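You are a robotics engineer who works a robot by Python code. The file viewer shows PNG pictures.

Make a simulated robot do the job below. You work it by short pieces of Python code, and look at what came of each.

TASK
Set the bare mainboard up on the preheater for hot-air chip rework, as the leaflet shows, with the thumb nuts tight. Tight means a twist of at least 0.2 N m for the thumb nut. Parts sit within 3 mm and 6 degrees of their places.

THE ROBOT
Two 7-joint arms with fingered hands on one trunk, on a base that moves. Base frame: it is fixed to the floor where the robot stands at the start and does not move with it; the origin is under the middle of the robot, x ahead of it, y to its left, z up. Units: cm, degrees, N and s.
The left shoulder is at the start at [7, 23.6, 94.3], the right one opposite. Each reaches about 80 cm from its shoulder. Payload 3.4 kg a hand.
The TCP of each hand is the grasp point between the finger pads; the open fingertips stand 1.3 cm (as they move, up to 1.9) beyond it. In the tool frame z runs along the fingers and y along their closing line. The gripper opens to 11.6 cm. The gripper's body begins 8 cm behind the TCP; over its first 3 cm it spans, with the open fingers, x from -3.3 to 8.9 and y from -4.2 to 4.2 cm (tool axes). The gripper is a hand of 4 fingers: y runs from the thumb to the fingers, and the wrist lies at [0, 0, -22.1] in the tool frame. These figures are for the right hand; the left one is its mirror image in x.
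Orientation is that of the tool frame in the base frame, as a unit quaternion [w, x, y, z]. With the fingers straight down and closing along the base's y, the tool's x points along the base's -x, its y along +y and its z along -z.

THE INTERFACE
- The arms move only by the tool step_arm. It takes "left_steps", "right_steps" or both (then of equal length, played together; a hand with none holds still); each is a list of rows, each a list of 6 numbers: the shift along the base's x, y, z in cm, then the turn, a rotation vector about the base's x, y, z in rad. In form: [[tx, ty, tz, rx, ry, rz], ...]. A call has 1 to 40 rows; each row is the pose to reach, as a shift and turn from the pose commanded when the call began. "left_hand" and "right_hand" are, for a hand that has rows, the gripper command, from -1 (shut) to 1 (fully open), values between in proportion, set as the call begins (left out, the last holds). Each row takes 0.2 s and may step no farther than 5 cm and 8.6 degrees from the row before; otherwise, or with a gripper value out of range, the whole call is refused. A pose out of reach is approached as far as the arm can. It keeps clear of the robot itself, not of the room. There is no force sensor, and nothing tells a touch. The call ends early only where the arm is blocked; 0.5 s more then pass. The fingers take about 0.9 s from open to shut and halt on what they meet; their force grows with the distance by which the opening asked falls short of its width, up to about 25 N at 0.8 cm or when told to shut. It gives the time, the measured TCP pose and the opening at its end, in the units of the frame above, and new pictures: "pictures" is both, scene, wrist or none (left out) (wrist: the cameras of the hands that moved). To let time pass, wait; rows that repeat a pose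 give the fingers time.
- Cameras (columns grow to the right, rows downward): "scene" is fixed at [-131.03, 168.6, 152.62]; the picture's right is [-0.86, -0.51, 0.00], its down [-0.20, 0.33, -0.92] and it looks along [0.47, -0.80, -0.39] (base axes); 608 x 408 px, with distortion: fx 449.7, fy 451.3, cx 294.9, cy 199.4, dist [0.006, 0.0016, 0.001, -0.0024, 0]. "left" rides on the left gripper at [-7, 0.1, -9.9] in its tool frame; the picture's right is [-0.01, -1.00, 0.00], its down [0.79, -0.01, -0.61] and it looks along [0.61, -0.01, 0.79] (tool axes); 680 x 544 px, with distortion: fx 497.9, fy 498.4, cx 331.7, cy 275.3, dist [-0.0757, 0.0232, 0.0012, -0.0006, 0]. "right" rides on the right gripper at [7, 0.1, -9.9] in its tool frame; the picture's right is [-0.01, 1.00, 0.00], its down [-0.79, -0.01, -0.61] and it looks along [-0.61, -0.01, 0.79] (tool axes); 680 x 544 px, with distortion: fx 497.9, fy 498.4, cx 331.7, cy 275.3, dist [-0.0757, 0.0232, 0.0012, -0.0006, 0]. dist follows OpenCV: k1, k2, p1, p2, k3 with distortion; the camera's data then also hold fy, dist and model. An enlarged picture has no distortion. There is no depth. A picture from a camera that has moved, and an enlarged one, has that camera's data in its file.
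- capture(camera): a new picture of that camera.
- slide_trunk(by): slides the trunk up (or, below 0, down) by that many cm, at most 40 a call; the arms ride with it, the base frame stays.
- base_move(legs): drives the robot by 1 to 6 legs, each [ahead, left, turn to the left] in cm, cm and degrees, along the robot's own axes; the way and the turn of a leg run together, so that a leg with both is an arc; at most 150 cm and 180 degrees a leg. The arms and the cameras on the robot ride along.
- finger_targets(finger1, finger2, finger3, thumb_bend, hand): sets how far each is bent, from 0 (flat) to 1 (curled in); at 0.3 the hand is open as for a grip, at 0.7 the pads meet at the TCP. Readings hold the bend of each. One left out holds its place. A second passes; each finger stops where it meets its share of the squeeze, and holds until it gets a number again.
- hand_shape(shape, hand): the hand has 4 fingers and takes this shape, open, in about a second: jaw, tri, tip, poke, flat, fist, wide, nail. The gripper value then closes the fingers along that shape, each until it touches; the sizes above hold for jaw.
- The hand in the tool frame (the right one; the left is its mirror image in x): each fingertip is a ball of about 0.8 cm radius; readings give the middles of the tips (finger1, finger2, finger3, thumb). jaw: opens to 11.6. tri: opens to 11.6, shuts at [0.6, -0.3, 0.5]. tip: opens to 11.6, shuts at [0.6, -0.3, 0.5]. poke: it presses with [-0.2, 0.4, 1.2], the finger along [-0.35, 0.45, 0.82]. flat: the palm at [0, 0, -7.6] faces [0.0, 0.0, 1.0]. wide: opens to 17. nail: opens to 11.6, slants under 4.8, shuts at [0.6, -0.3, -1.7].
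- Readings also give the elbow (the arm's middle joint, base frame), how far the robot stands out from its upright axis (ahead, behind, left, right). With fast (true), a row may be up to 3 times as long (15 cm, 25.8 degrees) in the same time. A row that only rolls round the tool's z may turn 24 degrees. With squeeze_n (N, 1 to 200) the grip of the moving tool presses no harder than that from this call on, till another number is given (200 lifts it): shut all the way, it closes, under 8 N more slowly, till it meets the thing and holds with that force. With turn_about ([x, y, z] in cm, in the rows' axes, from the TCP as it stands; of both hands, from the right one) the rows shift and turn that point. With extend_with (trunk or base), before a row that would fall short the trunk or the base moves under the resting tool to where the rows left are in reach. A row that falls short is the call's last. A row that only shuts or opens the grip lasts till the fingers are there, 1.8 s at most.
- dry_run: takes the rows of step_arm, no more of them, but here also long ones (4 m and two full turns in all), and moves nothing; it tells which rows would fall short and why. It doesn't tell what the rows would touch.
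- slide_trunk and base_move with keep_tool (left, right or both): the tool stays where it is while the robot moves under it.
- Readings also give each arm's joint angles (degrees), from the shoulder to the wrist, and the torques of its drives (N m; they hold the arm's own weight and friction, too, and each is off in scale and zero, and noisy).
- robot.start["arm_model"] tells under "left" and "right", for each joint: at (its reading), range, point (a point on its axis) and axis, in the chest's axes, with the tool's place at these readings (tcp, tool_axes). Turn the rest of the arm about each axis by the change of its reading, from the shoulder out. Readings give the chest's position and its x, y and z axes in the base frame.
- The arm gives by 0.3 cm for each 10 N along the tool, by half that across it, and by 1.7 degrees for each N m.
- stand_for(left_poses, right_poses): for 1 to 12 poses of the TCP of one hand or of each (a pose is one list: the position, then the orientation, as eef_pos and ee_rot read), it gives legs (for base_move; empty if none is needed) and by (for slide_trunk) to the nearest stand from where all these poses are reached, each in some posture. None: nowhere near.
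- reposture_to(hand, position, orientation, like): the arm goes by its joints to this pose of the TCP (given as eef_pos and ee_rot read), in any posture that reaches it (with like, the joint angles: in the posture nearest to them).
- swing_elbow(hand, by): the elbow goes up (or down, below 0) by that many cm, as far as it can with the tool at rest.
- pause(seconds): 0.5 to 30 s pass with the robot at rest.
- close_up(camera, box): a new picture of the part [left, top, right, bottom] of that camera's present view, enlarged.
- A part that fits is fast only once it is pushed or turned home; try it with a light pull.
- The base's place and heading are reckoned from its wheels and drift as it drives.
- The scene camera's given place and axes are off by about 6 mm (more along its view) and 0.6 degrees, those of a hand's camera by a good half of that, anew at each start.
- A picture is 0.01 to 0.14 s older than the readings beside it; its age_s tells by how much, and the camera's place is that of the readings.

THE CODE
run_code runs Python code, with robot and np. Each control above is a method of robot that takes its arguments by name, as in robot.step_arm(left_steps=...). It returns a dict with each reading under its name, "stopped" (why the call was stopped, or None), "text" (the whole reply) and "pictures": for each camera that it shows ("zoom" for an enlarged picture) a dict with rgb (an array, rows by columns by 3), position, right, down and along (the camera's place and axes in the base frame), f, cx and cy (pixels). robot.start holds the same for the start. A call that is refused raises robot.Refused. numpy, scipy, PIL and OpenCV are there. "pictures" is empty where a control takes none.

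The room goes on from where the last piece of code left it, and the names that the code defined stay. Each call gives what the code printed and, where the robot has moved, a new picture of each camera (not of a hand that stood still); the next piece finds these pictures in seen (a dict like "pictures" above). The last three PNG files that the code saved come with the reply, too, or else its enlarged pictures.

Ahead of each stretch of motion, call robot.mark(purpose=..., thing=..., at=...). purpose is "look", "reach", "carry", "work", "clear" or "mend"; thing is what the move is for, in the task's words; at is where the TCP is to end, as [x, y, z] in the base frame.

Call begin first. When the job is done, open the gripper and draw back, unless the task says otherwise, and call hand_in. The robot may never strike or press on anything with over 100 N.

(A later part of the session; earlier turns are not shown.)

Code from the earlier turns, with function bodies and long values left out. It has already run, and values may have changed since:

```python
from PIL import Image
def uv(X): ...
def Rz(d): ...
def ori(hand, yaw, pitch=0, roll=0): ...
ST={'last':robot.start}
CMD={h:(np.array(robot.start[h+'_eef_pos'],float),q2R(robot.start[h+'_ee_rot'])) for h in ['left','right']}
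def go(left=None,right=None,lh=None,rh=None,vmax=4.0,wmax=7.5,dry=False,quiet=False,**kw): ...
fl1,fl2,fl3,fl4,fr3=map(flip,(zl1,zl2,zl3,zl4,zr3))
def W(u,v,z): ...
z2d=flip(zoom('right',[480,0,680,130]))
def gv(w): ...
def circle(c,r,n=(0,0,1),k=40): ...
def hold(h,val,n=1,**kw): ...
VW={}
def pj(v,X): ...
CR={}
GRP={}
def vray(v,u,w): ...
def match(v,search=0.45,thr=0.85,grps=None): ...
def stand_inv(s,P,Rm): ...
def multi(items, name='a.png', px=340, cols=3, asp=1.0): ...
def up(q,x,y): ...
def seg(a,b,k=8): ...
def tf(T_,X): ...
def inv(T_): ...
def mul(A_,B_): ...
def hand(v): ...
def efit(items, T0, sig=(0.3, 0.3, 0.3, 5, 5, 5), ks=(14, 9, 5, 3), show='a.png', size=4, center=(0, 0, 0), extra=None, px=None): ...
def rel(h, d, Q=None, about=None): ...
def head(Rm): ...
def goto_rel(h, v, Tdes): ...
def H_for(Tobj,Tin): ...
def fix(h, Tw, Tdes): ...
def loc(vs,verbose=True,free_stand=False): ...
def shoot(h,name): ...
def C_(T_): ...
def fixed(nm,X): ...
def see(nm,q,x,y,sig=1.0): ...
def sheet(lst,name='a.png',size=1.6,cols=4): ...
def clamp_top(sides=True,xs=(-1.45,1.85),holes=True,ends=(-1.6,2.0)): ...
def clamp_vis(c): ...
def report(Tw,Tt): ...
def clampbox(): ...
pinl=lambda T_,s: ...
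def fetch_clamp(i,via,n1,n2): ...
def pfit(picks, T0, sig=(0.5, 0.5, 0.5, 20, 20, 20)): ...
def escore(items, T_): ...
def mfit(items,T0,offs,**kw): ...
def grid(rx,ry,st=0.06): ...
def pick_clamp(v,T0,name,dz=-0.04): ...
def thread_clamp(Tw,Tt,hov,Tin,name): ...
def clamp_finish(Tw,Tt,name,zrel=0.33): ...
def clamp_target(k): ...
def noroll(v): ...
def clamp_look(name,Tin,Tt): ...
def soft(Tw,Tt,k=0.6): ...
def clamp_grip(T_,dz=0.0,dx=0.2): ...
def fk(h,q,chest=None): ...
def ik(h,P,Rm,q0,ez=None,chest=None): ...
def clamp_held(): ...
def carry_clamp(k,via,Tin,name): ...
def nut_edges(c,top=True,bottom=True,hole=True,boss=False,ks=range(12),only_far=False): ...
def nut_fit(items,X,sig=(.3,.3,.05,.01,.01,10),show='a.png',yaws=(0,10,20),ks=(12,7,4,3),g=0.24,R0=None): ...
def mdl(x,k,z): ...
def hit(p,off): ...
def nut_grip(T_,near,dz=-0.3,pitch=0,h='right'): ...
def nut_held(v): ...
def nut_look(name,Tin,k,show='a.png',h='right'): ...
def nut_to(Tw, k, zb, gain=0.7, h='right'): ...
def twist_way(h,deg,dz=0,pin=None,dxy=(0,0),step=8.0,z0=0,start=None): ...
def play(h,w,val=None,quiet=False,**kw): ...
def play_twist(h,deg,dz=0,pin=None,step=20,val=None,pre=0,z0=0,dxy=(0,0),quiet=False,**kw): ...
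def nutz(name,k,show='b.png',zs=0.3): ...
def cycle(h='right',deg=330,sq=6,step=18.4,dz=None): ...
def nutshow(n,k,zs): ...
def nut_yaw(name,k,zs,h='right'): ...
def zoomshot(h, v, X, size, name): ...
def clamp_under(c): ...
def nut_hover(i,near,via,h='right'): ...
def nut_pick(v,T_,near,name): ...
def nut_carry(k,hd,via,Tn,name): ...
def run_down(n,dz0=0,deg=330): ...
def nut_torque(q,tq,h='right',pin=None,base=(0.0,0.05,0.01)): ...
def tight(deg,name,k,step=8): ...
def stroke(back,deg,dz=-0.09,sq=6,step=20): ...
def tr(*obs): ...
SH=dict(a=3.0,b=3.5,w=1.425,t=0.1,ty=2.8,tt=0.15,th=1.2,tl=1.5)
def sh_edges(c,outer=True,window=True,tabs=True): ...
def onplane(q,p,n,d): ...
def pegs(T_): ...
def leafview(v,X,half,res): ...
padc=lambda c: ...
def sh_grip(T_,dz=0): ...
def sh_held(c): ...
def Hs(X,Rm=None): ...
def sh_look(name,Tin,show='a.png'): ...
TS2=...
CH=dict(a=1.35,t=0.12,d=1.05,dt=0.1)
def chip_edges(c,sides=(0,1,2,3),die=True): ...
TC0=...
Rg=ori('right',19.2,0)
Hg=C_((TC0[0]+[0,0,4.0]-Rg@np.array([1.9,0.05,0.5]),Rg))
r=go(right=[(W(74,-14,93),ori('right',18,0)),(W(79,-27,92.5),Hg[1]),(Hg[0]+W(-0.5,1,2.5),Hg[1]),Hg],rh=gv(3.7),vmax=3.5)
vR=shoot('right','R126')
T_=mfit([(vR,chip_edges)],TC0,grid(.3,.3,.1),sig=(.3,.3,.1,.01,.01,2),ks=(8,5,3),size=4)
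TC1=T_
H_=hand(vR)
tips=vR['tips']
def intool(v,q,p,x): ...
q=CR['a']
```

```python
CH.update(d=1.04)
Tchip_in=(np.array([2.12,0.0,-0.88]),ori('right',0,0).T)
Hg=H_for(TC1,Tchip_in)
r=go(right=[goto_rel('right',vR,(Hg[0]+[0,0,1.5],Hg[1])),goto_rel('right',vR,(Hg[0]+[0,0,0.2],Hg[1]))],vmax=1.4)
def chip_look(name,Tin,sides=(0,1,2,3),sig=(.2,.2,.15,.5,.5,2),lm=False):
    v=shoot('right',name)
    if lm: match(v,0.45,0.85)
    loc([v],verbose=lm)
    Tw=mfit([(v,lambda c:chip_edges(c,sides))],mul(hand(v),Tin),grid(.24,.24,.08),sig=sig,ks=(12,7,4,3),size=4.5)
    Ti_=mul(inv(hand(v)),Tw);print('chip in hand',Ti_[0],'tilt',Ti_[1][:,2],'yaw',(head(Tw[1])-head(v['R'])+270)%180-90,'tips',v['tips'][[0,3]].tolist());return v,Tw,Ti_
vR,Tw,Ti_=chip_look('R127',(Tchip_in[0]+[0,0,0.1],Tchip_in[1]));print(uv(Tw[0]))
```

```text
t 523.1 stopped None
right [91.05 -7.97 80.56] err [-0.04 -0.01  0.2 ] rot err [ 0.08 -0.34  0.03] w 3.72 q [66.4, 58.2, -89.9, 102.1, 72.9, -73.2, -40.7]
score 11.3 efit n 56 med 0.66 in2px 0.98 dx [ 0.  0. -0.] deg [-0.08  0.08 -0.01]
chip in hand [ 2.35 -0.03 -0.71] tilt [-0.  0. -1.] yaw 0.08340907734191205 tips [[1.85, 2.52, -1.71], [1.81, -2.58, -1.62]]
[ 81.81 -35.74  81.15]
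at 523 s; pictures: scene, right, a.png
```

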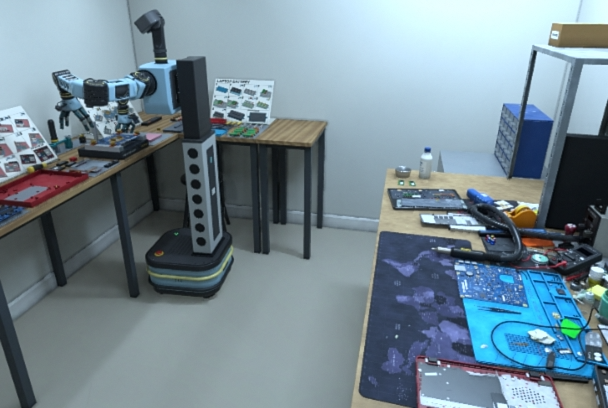

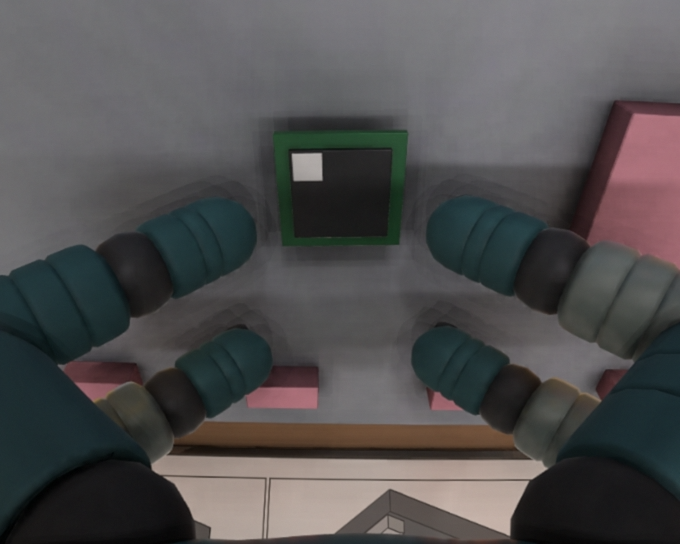

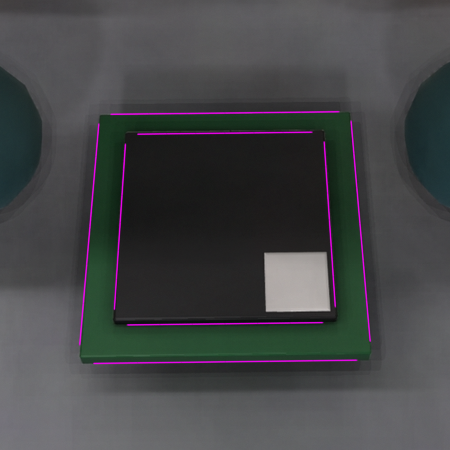

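```python
r=go(right=[rel('right',W(-0.2,0,-0.17))],vmax=0.3)
vR,Tw,Ti_=chip_look('R128',(np.array([2.15,-0.03,-0.88]),Tchip_in[1]));print(uv(Tw[0]))
if abs(Ti_[0][2]+0.88)<0.09 and abs(Ti_[0][0]-2.12)<0.15:
    r=hold('right',-1,n=8,squeeze_n=5)
    vR,Tw,Ti_=chip_look('R129',Ti_,sides=(2,3),sig=(.2,.2,.1,3,3,3));print(uv(Tw[0]))
```

```text
t 523.8 stopped None
right [90.79 -8.16 80.3 ] err [-0.11 -0.14  0.12] rot err [ 0.08 -0.34  0.03] w 3.72 q [66.1, 58.5, -90.0, 102.5, 72.5, -72.9, -40.5]
score 10.4 efit n 55 med 0.49 in2px 0.87 dx [-0. -0.  0.] deg [-0.08  0.14 -0.  ]
chip in hand [ 2.11 -0.01 -0.92] tilt [-0.01  0.   -1.  ] yaw 0.1181128842894168 tips [[1.85, 2.52, -1.71], [1.81, -2.58, -1.62]]
[ 81.77 -35.8   81.19]
t 526.4 None w 0.96 [[1.89, 1.57, -1.68], [-1.89, 0.51, -1.75], [-1.94, -0.69, -1.88], [1.89, -1.62, -1.7]] [0.7, 0.76, 0.76, 0.48]
score 9.2 efit n 34 med 0.52 in2px 0.82 dx [ 0.  0. -0.] deg [0.02 0.03 0.01]
chip in hand [ 2.09  0.05 -0.89] tilt [-0.04  0.   -1.  ] yaw 0.03878526948687977 tips [[1.89, 1.57, -1.68], [1.89, -1.62, -1.7]]
[ 81.81 -35.73  81.18]
at 526 s; pictures: scene, right, a.png
```

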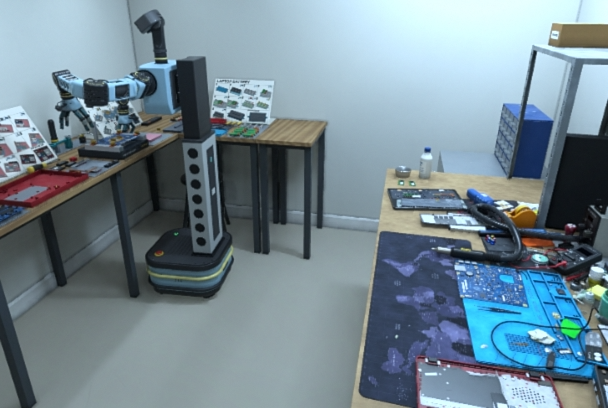

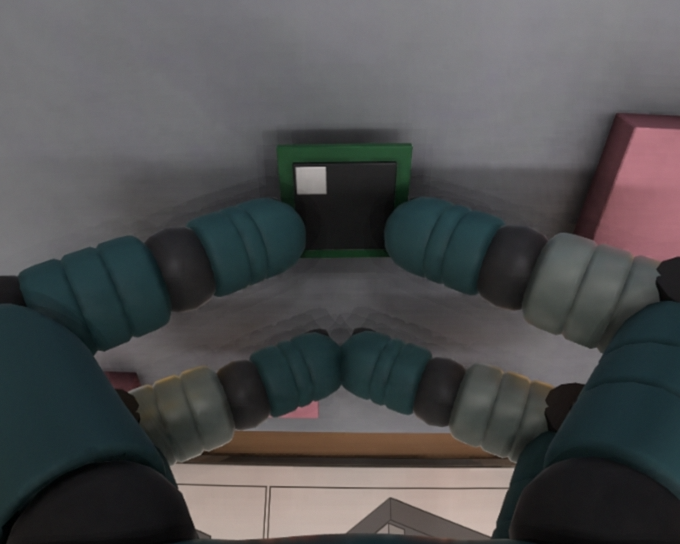

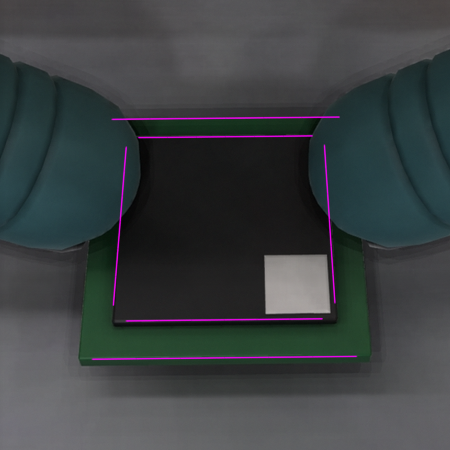

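```python
def chip_held(c):
    p=CH;a=p['a'];d=p['d'];z=p['dt']
    cs=[seg([-a,-1.2,-p['t']],[-a,1.2,-p['t']],9),seg([a,-0.8,0],[a,0.8,0],6),seg([d,-0.7,z],[d,0.7,z],5)]
    for s in (1,-1): cs+=[seg([-1.25,s*a,0],[-0.3,s*a,0],6),seg([-0.95,s*d,z],[-0.2,s*d,z],5)]
    cs+=[seg([-0.38,-0.93,z],[-0.38,-0.45,z],4),seg([-0.93,-0.38,z],[-0.45,-0.38,z],4),seg([-0.99,-0.93,z],[-0.99,-0.45,z],4)]
    return cs
def chip_held_look(name,Tin,lm=False,sig=(.15,.15,.1,4,4,3)):
    v=shoot('right',name)
    if lm: match(v,0.45,0.85)
    loc([v],verbose=lm)
    Tw=mfit([(v,chip_held)],mul(hand(v),Tin),grid(.16,.16,.08),sig=sig,ks=(12,7,4,3),size=4.5)
    Ti_=mul(inv(hand(v)),Tw);print('chip in hand',Ti_[0],'tilt',Ti_[1][:,2],'tips',v['tips'][[0,3]].tolist());return v,Tw,Ti_
T128=efit([(VW['R128'],chip_held)],Tw,sig=(.15,.15,.1,.1,.1,3),ks=(8,4,3),size=4.5,show='b.png');print(mul(inv(hand(VW['R128'])),T128)[0])
robot.mark(purpose='carry',thing='chip into the shield window',at=stand_inv(2,TS2[0]+W(0,-2.1,-0.7),np.eye(3))[0].round(1).tolist())
r=go(right=[rel('right',[0,0,1.6])],vmax=0.6)
vR,Tw,Ti_=chip_held_look('R130',Ti_);print(uv(Tw[0]))
```

```text
efit n 36 med 1.49 in2px 0.69 dx [-0.01 -0.01  0.03] deg [ 0.    0.   -0.74]
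[ 2.08  0.06 -0.93]
t 527.5 stopped None
right [90.79 -8.13 81.79] err [-0.11 -0.11  0.01] rot err [ 0.08 -0.34  0.03] w 0.95 q [67.2, 59.5, -89.1, 104.2, 73.5, -74.8, -40.3]
score 10.8 efit n 50 med 0.49 in2px 0.86 dx [ 0.  0. -0.] deg [0.04 0.   0.01]
chip in hand [ 2.08  0.06 -0.87] tilt [-0.04  0.   -1.  ] tips [[1.89, 1.57, -1.68], [1.97, -1.5, -1.7]]
[ 81.76 -35.73  82.61]
at 528 s; pictures: scene, right, b.png, a.png
```

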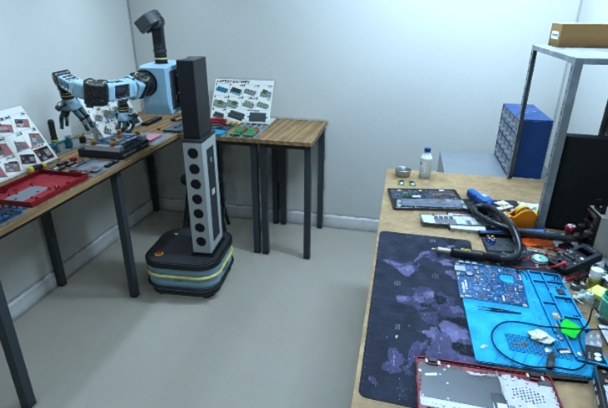

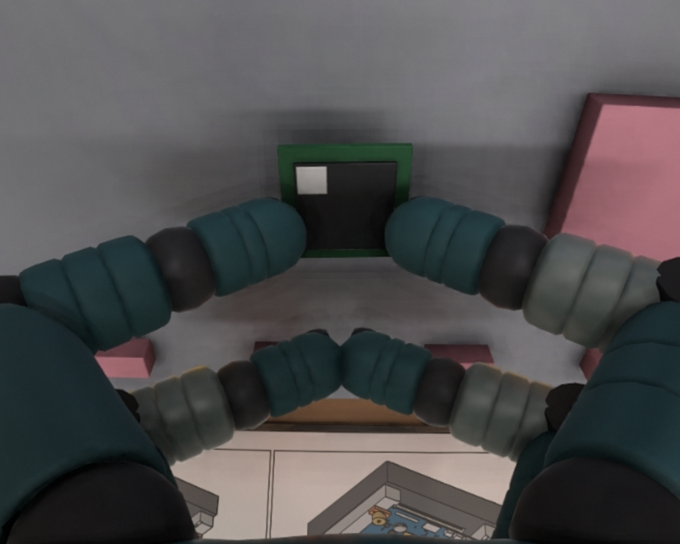

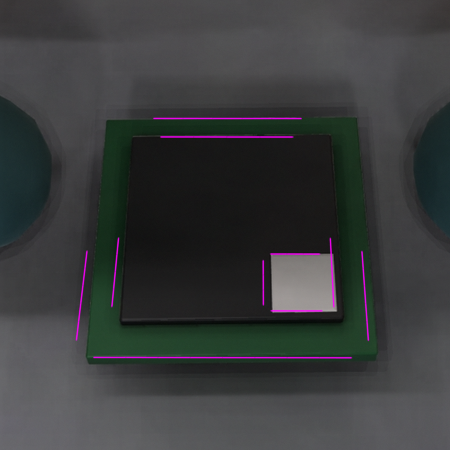

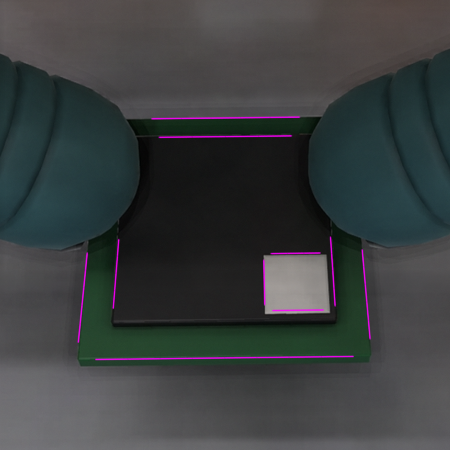

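```python
def chip_held(c):
    p=CH;a=p['a'];d=p['d'];z=p['dt']
    cs=[seg([-a,-1.2,0],[-a,1.2,0],9),seg([a,-0.8,0],[a,0.8,0],6),seg([d,-0.7,z],[d,0.7,z],5)]
    for s in (1,-1): cs+=[seg([-1.25,s*a,0],[-0.3,s*a,0],6),seg([-0.95,s*d,z],[-0.2,s*d,z],5)]
    cs+=[seg([-0.38,-0.93,z],[-0.38,-0.45,z],4),seg([-0.93,-0.38,z],[-0.45,-0.38,z],4),seg([-0.98,-0.93,z],[-0.98,-0.45,z],4)]
    return cs
Tw=efit([(vR,chip_held)],(Tw[0]+[0,0,.04],Rz(head(Tw[1]))),sig=(.1,.1,.1,1,1,2),ks=(8,4,3),size=4.5,show=None);Tci=mul(inv(hand(vR)),Tw);print(Tci[0],Tci[1][:,2])
TCt=(np.r_[TS2[0][:2],GRP['board1']+CH['t']],Rz(head(TS2[1])-90))
Tci=(Tci[0],ori('right',0,0).T@Rz((head(Tw[1])-head(vR['R'])+270)%180-90))
Hh=C_(H_for((TCt[0]+[0,0,0.9],TCt[1]),Tci));print(uv(Hh[0]),head(Hh[1]))
w=[(W(83,-34,87.5),ori('right',10,0)),(W(79,-27,91.5),ori('right',-12,0)),(W(74,-16,92),ori('right',-48,0)),(Hh[0]+W(0.2,-0.6,3),Hh[1]),(Hh[0]+[0,0,1.5],Hh[1]),Hh]
r=go(right=w,vmax=2.6,wmax=6.5)
vR,Tw,Ti_=chip_held_look('R131',Tci,lm=True,sig=(.15,.15,.08,1,1,3));report(Tw,TCt)
```

```text
efit n 51 med 0.56 in2px 0.92 dx [-0.05 -0.01 -0.01] deg [-0.42 -0.06  0.5 ]
[ 2.13  0.07 -0.9 ] [-0.    0.01 -1.  ]
[71.64 -9.39 87.11] 105.95451163405608
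t 532.2 stopped None
right [71.11 13.1  86.99] err [ 0.07 -0.11 -0.12] rot err [-0.05 -0.04 -0.02] w 0.94 q [67.8, 19.2, -88.4, 111.6, 68.2, -92.4, 97.5]
R131 n 12 med 0.28 out 0 d_est [-0.    0.01  0.05] [ 0.06 -0.08 -0.31] d_cmd [ 0.08 -0.06 -0.09] [-0.01 -0.16 -0.29]
score 11.3 efit n 54 med 0.59 in2px 0.87 dx [-0.  0. -0.] deg [ 0.03  0.4  -0.15]
chip in hand [ 2.14  0.08 -0.9 ] tilt [-0.    0.02 -1.  ] tips [[1.89, 1.57, -1.68], [1.97, -1.5, -1.7]]
off [ 0.08 -0.08  0.82] yaw -0.65 up [ 0.01 -0.    1.  ]
at 532 s; pictures: scene, right, a.png
```

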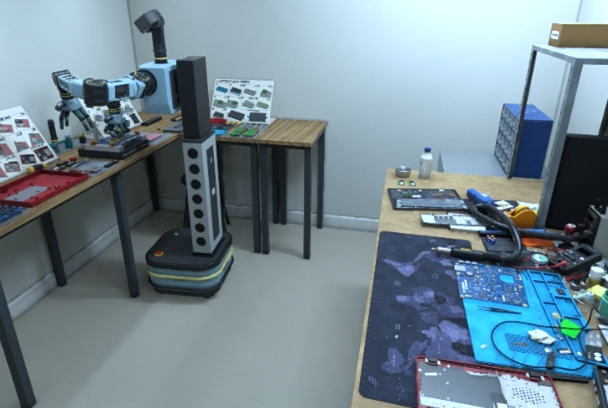

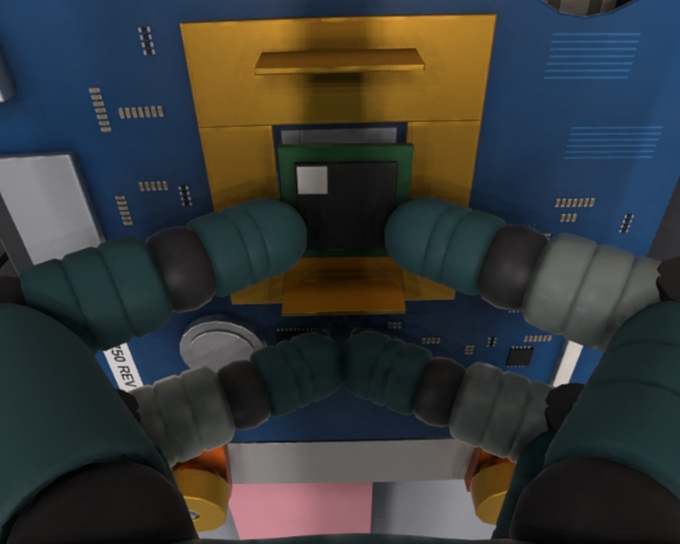

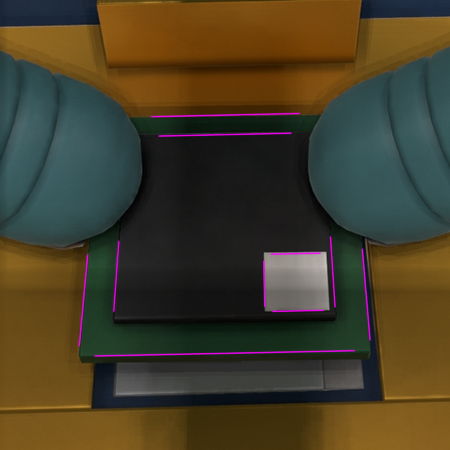

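```python
def sh_near(c):
    p=SH;w=p['w']
    return [seg([-2.8,p['b'],0],[2.8,p['b'],0],10),seg([-1.3,w,0],[1.3,w,0],8)]+[seg([s*3,1.0,0],[s*3,3.3,0],7) for s in (1,-1)]
Tsv=efit([(vR,sh_near)],TS2,sig=(.1,.1,.01,.01,.01,1),ks=(8,4,3),size=8,show=None);report(Tsv,TS2)
TCt=(np.r_[0.5*(Tsv[0]+TS2[0])[:2],TCt[0][2]],Rz(0.5*(head(Tsv[1])+head(TS2[1]))-90))
Tl=(Tw[0],Rz(head(Tw[1])));b=fix('right',soft(Tl,TCt,0.7),TCt)
r=go(right=[(b[0]+[0,0,0.33],b[1])],vmax=0.25)
vR,Tw,Ti_=chip_held_look('R132',Ti_,lm=True,sig=(.15,.15,.08,1,1,3));report(Tw,TCt)
```

```text
efit n 32 med 0.40 in2px 1.00 dx [-0. -0.  0.] deg [0.   0.   0.12]
off [-0.01 -0.    0.  ] yaw 0.12 up [-0.  0.  1.]
t 533.2 stopped None
right [70.99 13.21 86.63] err [-0.   -0.04  0.01] rot err [-0.14  0.03 -0.15] w 0.94 q [67.6, 19.0, -88.8, 111.2, 67.9, -92.0, 96.8]
R132 n 10 med 0.43 out 0 d_est [ 0.08 -0.01  0.06] [ 0.   -0.04 -0.23] d_cmd [ 0.04 -0.04  0.02] [-0.14 -0.05 -0.34]
score 11.1 efit n 54 med 0.78 in2px 0.85 dx [-0.    0.    0.01] deg [ 0.08  0.26 -0.11]
chip in hand [ 2.16  0.07 -0.94] tilt [-0.01  0.03 -1.  ] tips [[1.89, 1.57, -1.68], [1.97, -1.5, -1.7]]
off [-0.02  0.03  0.47] yaw -0.26 up [ 0.03 -0.01  1.  ]
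at 533 s; pictures: scene, right, a.png
```

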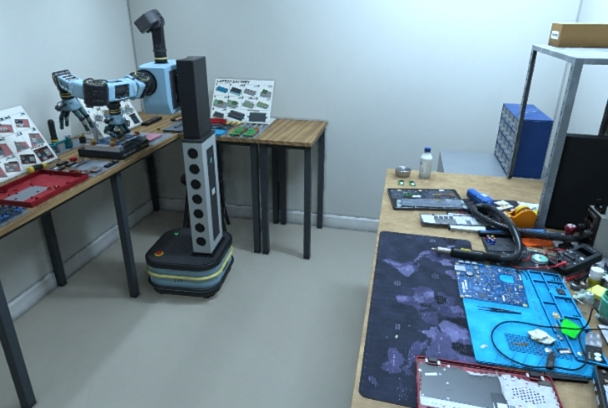

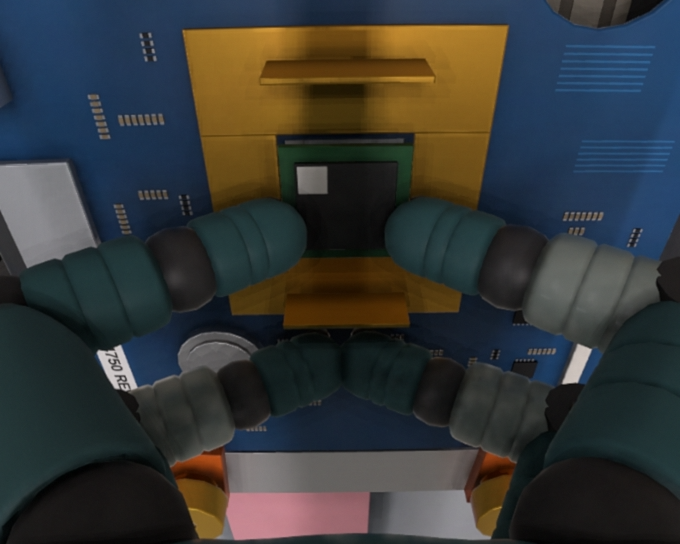

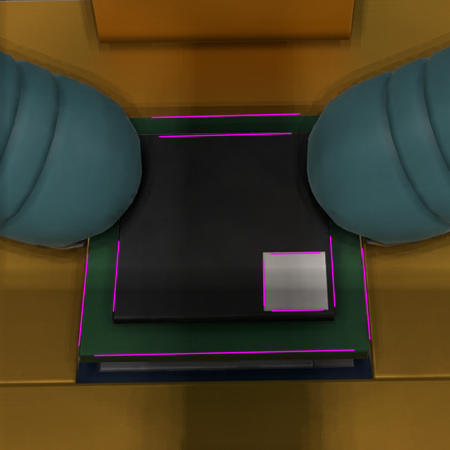

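```python
r=go(right=[rel('right',W(0.0,-0.01,-0.31))],vmax=0.16)
vR,Tw,Ti_=chip_held_look('R133',Ti_,lm=True,sig=(.15,.15,.08,1,1,3));report(Tw,TCt)
```

```text
t 533.9 stopped None
right [71.07 13.21 86.39] err [ 0.07 -0.03  0.08] rot err [-0.14  0.03 -0.25] w 0.94 q [67.3, 18.8, -89.0, 110.8, 67.5, -91.7, 96.7]
R133 n 8 med 0.25 out 0 d_est [ 0.05  0.07 -0.05] [ 0.07 -0.05 -0.22] d_cmd [0.03 0.03 0.02] [-0.08 -0.05 -0.38]
score 11.2 efit n 52 med 0.61 in2px 0.94 dx [ 0. -0. -0.] deg [-0.07 -0.25  0.1 ]
chip in hand [ 2.15  0.08 -0.95] tilt [-0.    0.02 -1.  ] tips [[1.89, 1.57, -1.68], [1.97, -1.5, -1.7]]
off [0.01 0.09 0.16] yaw -0.17 up [0.02 0.   1.  ]
at 534 s; pictures: scene, right, a.png
```

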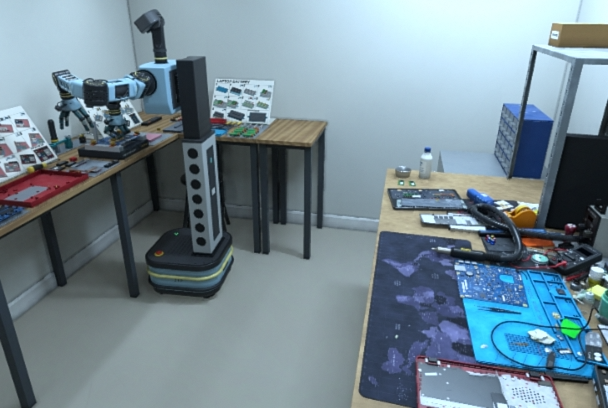

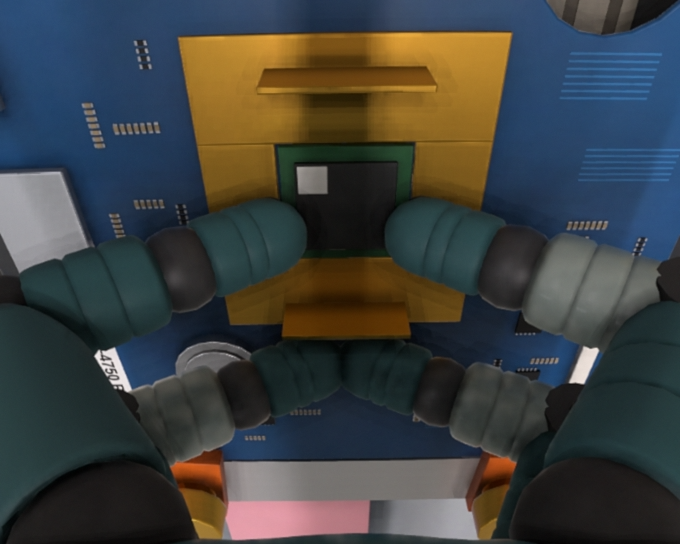

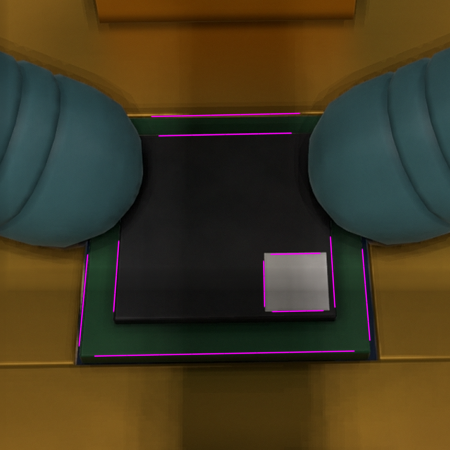

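```python
r=go(right=[rel('right',W(-0.01,-0.08,-0.02))],vmax=0.1)
vR,Tw,Ti_=chip_held_look('R134',Ti_,lm=True,sig=(.15,.15,.08,1,1,3));report(Tw,TCt)
```

```text
t 534.4 stopped None
right [70.87 13.07 86.38] err [-0.14 -0.09  0.09] rot err [-0.12 -0.13 -0.25] w 0.94 q [67.2, 19.1, -89.1, 111.2, 67.4, -91.7, 96.8]
R134 n 10 med 0.31 out 1 d_est [ 0.11  0.04 -0.04] [ 0.03  0.01 -0.21] d_cmd [-0.   -0.05 -0.01] [-0.05 -0.1  -0.37]
score 10.8 efit n 50 med 0.47 in2px 0.96 dx [-0.    0.    0.01] deg [-0.13  0.33 -0.17]
chip in hand [ 2.18  0.06 -1.  ] tilt [-0.    0.03 -1.  ] tips [[1.89, 1.57, -1.68], [1.97, -1.5, -1.7]]
off [-0.07 -0.03  0.17] yaw -0.40 up [ 0.03 -0.    1.  ]
at 534 s; pictures: scene, a.png
```

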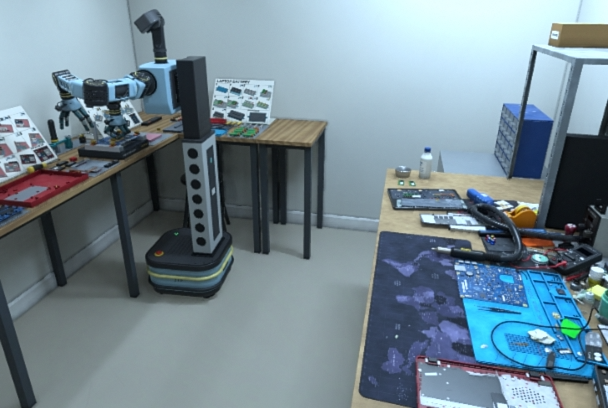

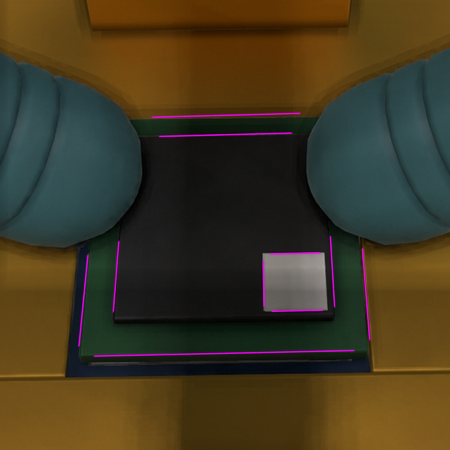

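```python
r=go(right=[rel('right',W(0.035,0.01,-0.1))],vmax=0.12)
vR,Tw,Ti_=chip_held_look('R135',Ti_,lm=True,sig=(.15,.15,.08,1,1,3));report(Tw,TCt)
```

```text
t 534.9 stopped None
right [70.86 13.07 86.37] err [-0.18 -0.11  0.18] rot err [-0.12 -0.13 -0.25] w 0.94 q [67.2, 19.1, -89.1, 111.2, 67.4, -91.7, 96.8]
R135 n 9 med 0.30 out 0 d_est [ 0.11  0.04 -0.04] [ 0.03 -0.01 -0.21] d_cmd [-0.03 -0.07  0.08] [-0.06 -0.11 -0.36]
score 10.7 efit n 49 med 0.50 in2px 0.98 dx [-0.  0.  0.] deg [-0.05  0.13 -0.06]
chip in hand [ 2.18  0.06 -1.  ] tilt [-0.01  0.04 -1.  ] tips [[1.89, 1.57, -1.68], [1.97, -1.5, -1.7]]
off [-0.07 -0.03  0.16] yaw -0.49 up [ 0.04 -0.01  1.  ]
at 535 s; pictures: scene, a.png
```

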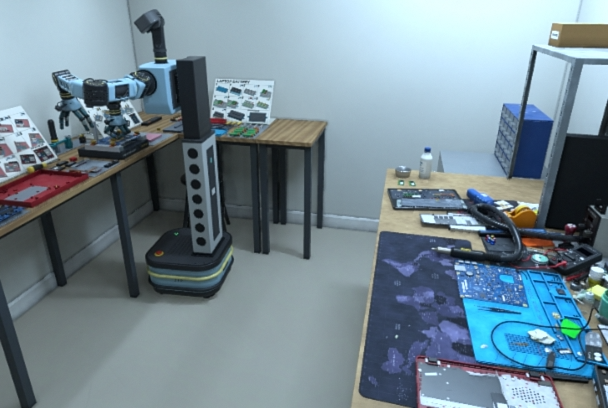

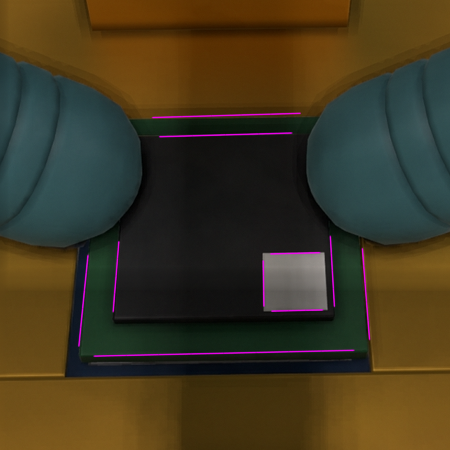

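```python
robot.mark(purpose='clear',thing='chip',at=(CMD['right'][0]+[0,0,4]).round(1).tolist())
r=go(right=[rel('right',[0,0,0.06])],rh=gv(3.0),quiet=True)
r=go(right=[CMD['right']],quiet=True) if abs(r['right_gripper_width']-3.0)>0.4 else r
print(r['right_fingertips'])
r=go(right=[rel('right',[0,0,0.8]),rel('right',[0,0,3.2])],vmax=1.6)
vR=shoot('right','R136');match(vR,0.45,0.85);loc([vR])
vL=shoot('left','L136');match(vL,0.45,0.85);loc([vL])
multi([(vR,TCt[0],4.5),(vL,TCt[0],4.5)],'b.png',px=540)
T_=mfit([(vR,chip_edges)],TCt,grid(.16,.16,.08),sig=(.15,.15,.08,2,2,3),ks=(10,5,3),size=4.5);report(T_,TCt)
```

```text
[[1.84, 2.31, -1.64], [-1.91, 2.23, -1.73], [-1.91, -2.35, -1.86], [1.88, -2.31, -1.69]]
t 537.1 stopped None
right [70.89 13.24 89.52] err [-0.15  0.06  0.07] rot err [-0.14  0.03 -0.25] w 3.04 q [69.5, 18.8, -85.7, 113.0, 71.0, -95.3, 97.8]
R136 n 16 med 0.29 out 0 d_est [ 0.05 -0.03  0.01] [ 0.01 -0.01 -0.22] d_cmd [-0.07  0.03  0.02] [-0.1  -0.06 -0.37]
L136 n 26 med 0.24 out 0 d_est [ 0.08  0.06 -0.02] [ 0.03 -0.03 -0.18] d_cmd [ 0.03 -0.07 -0.05] [-0.01 -0.26 -0.3 ]
score 10.9 efit n 55 med 0.68 in2px 0.98 dx [-0.    0.    0.01] deg [ 0.33  0.07 -0.11]
off [-0.09 -0.11  0.  ] yaw -0.02 up [-0.   -0.06  1.  ]
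at 537 s; pictures: scene, right, b.png, a.png
```

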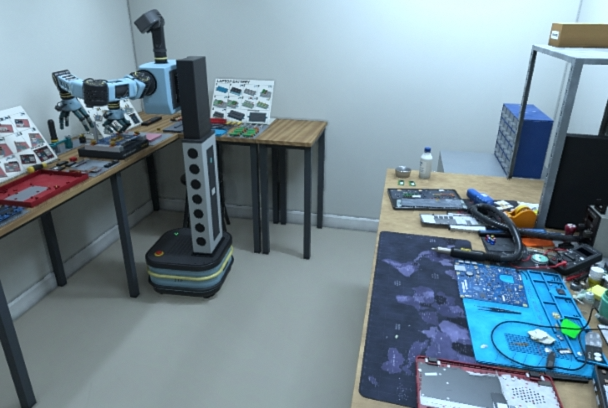

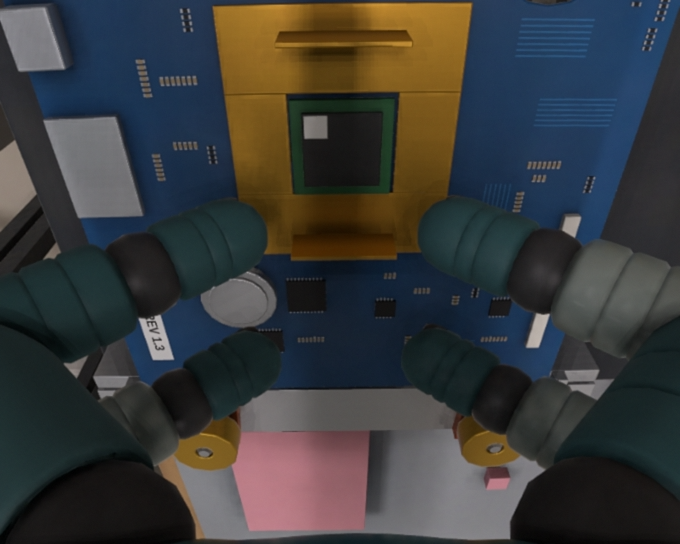

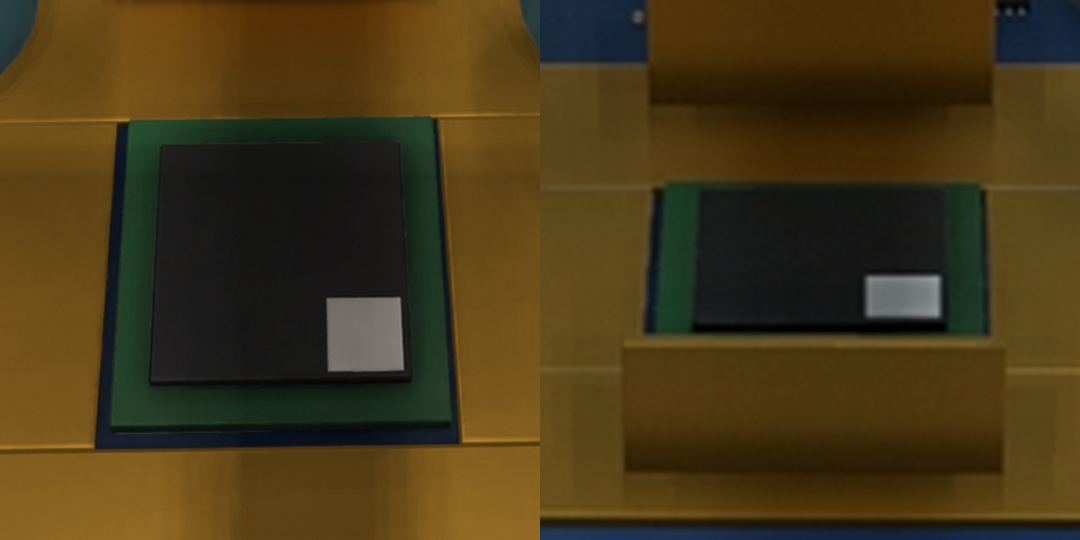

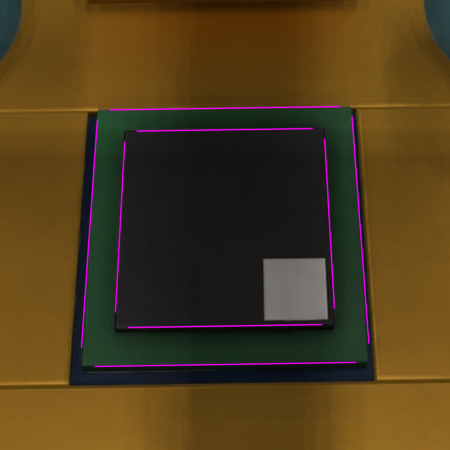

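```python
TC2=T_
def views_of(X,m=60):
    o=[]
    for n,v in VW.items():
        d=X-v['position']
        if d@v['along']<2 or 'rgb' not in v: continue
        p=pj(v,X)[0]
        if m<p[0]<2160-m and m<p[1]<1720-m: o.append((round(np.linalg.norm(d)),n))
    return sorted(o)
for nm,X in dict(probe=W(105.5,-20,82),spacer=W(101.8,-17,82),nozzle=W(106,-10,84),sleeve=W(101.8,-7.6,84),ring=W(102,4,85),wand=W(105.5,0.3,85),wandtop=W(105.5,0.3,96),cap=W(82.5,11.5,81),socket=W(82,-2.4,84.6),posttop=W(84,-7.5,95.6)).items(): print(nm,views_of(X)[:16])
```

```text
probe [(28, 'L20'), (29, 'L19'), (29, 'L26'), (30, 'L18'), (31, 'R63'), (32, 'R62'), (33, 'L21'), (33, 'R121'), (35, 'R69'), (36, 'R68'), (37, 'R126'), (44, 'L17'), (45, 'R103'), (45, 'R104'), (45, 'R105'), (46, 'R125')]
spacer [(24, 'L20'), (24, 'L27'), (24, 'R51'), (25, 'L19'), (25, 'L26'), (27, 'L18'), (27, 'R57'), (28, 'R56'), (30, 'L21'), (31, 'R121'), (32, 'R63'), (33, 'R62'), (37, 'R68'), (40, 'R105'), (41, 'L17'), (41, 'R103')]
nozzle [(19, 'L20'), (20, 'L19'), (22, 'L18'), (25, 'L21'), (31, 'R51'), (35, 'R56'), (36, 'L17'), (38, 'R16'), (39, 'R15'), (40, 'R105'), (40, 'R62'), (41, 'R103'), (41, 'R104'), (44, 'R125'), (49, 'R10'), (49, 'R11')]
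sleeve [(16, 'L20'), (17, 'L19'), (18, 'L26'), (19, 'L18'), (22, 'L21'), (30, 'R51'), (33, 'L17'), (35, 'R16'), (35, 'R56'), (36, 'R103'), (36, 'R104'), (36, 'R105'), (36, 'R15'), (40, 'R125'), (40, 'R62'), (44, 'R10')]
ring [(27, 'L17'), (34, 'R103'), (34, 'R104'), (34, 'R105'), (40, 'R15'), (40, 'R16'), (41, 'R125'), (46, 'R10'), (46, 'R11'), (49, 'R9'), (60, 'R50'), (62, 'R17'), (62, 'R22'), (62, 'R23'), (62, 'R28'), (62, 'R31')]
wand [(20, 'L21'), (30, 'L17'), (37, 'R104'), (38, 'R103'), (38, 'R51'), (41, 'R16'), (42, 'R15'), (48, 'R10'), (48, 'R11'), (52, 'R9'), (61, 'R50')]
wandtop [(48, 'R10'), (48, 'R11'), (50, 'R9')]
cap [(23, 'R105'), (24, 'R104'), (25, 'R103'), (26, 'L25'), (28, 'L24'), (29, 'L23'), (30, 'L22'), (30, 'R115'), (31, 'R113'), (31, 'R114'), (32, 'R10'), (32, 'R11'), (35, 'L10'), (35, 'L103'), (35, 'L104'), (35, 'L113')]
socket [(14, 'L48'), (14, 'L49'), (17, 'R110'), (18, 'R109'), (19, 'R105'), (19, 'R108'), (20, 'R104'), (20, 'R66'), (21, 'R103'), (21, 'R64'), (21, 'R65'), (22, 'R123'), (22, 'R124'), (22, 'R15'), (22, 'R16'), (22, 'R67')]
posttop [(20, 'R55'), (20, 'R67'), (25, 'L17'), (28, 'R9'), (29, 'L50'), (31, 'L41'), (36, 'L10'), (36, 'L12'), (36, 'L15'), (36, 'L16'), (36, 'L9'), (36, 'R50'), (41, 'L103'), (41, 'L104'), (41, 'L113'), (41, 'L123')]
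at 537 s; pictures: none, as the robot has not moved
```

```python
Xp=W(103.5,-19.5,82.5)
multi([(VW[n],Xp,13) for n in ['L20','L19','L26','L18','R121','L17']],'a.png',px=420,cols=3)
multi([(VW[n],W(104,-5,85),22) for n in ['L17','R10','R16','L18','R125','R103']],'b.png',px=420,cols=3)
```

```text
at 537 s; pictures: a.png, b.png
```

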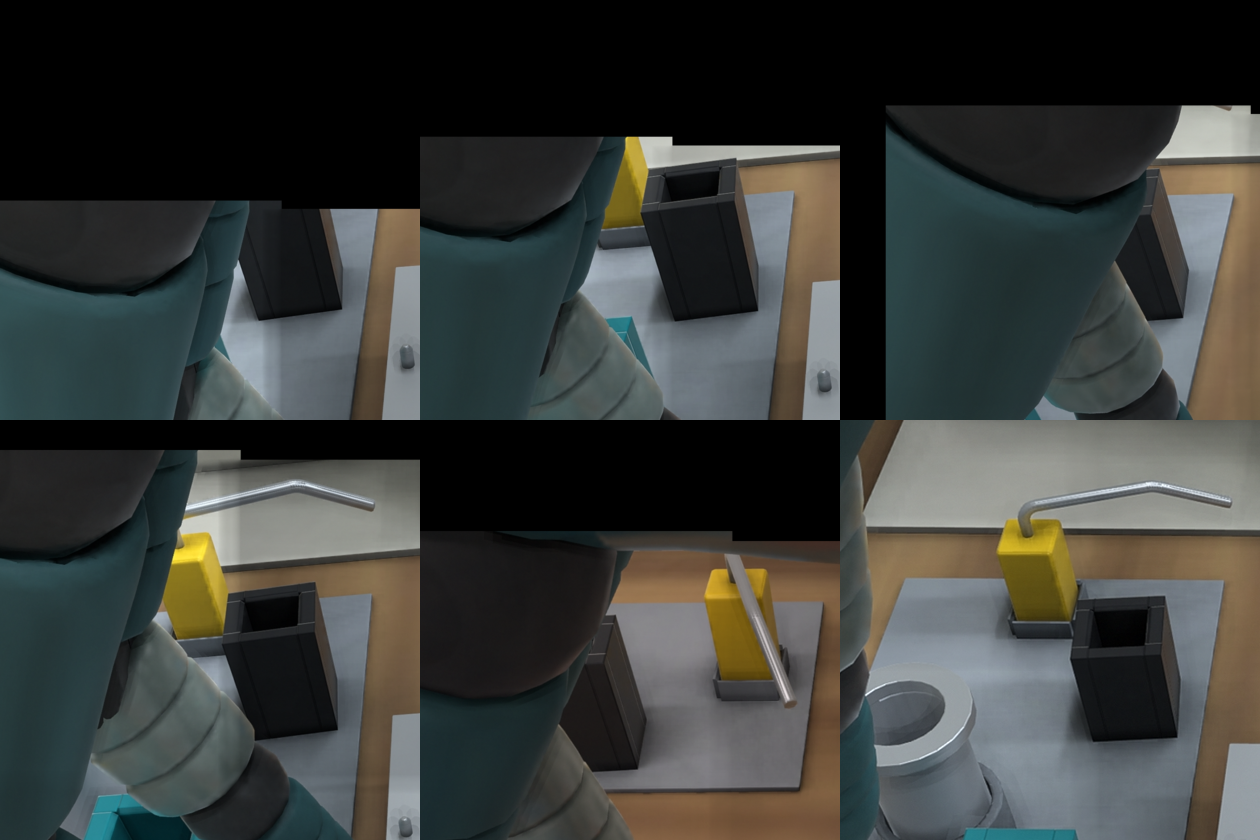

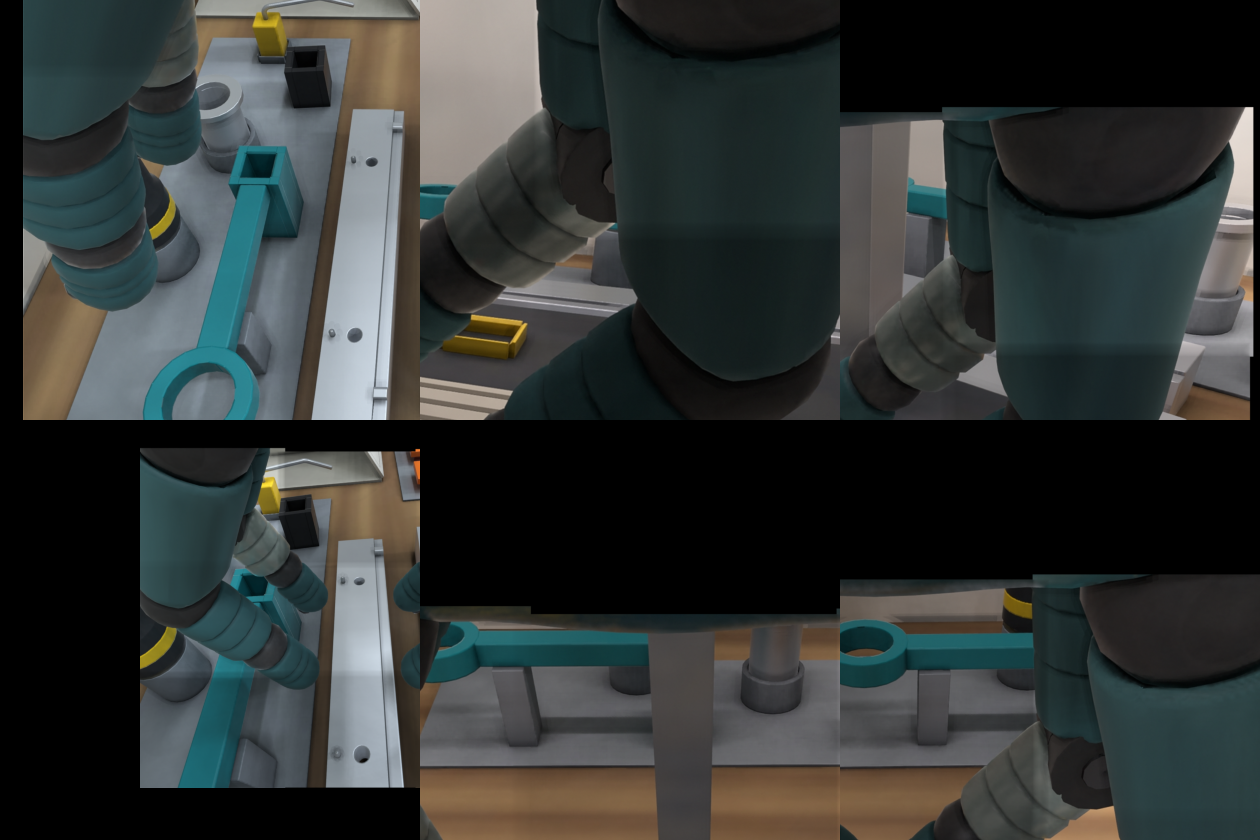

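```python
multi([(VW['L17'],Xp,11),(VW['R121'],Xp,11)],'a.png',px=620,cols=2)
multi([(VW['L17'],W(104,-8,84),11),(VW['L17'],W(102,2,85),11)],'b.png',px=620,cols=2)
for n in ['z2b','z2c','z2d','fl1']: print(n,globals()[n]['rgb'].shape,uv(np.array(globals()[n]['position'])))
Image.fromarray(np.hstack([z2d['rgb'],fl1['rgb'][:544]])).save('c.png')
```

```text
z2b (545, 680, 3) [ 64.78   0.13 132.29]
z2c (545, 680, 3) [ 64.78   0.13 132.29]
z2d (545, 680, 3) [ 64.85 -37.46 131.06]
fl1 (545, 680, 3) [ 42.19   9.44 121.31]
Traceback (most recent call last):
  File "code203", line 4, in <module>
    Image.fromarray(np.hstack([z2d['rgb'],fl1['rgb'][:544]])).save('c.png')
                    ~~~~~~~~~^^^^^^^^^^^^^^^^^^^^^^^^^^^^^^^
ValueError: all the input array dimensions except for the concatenation axis must match exactly, but along dimension 0, the array at index 0 has size 545 and the array at index 1 has size 544
at 537 s; pictures: a.png, b.png
```

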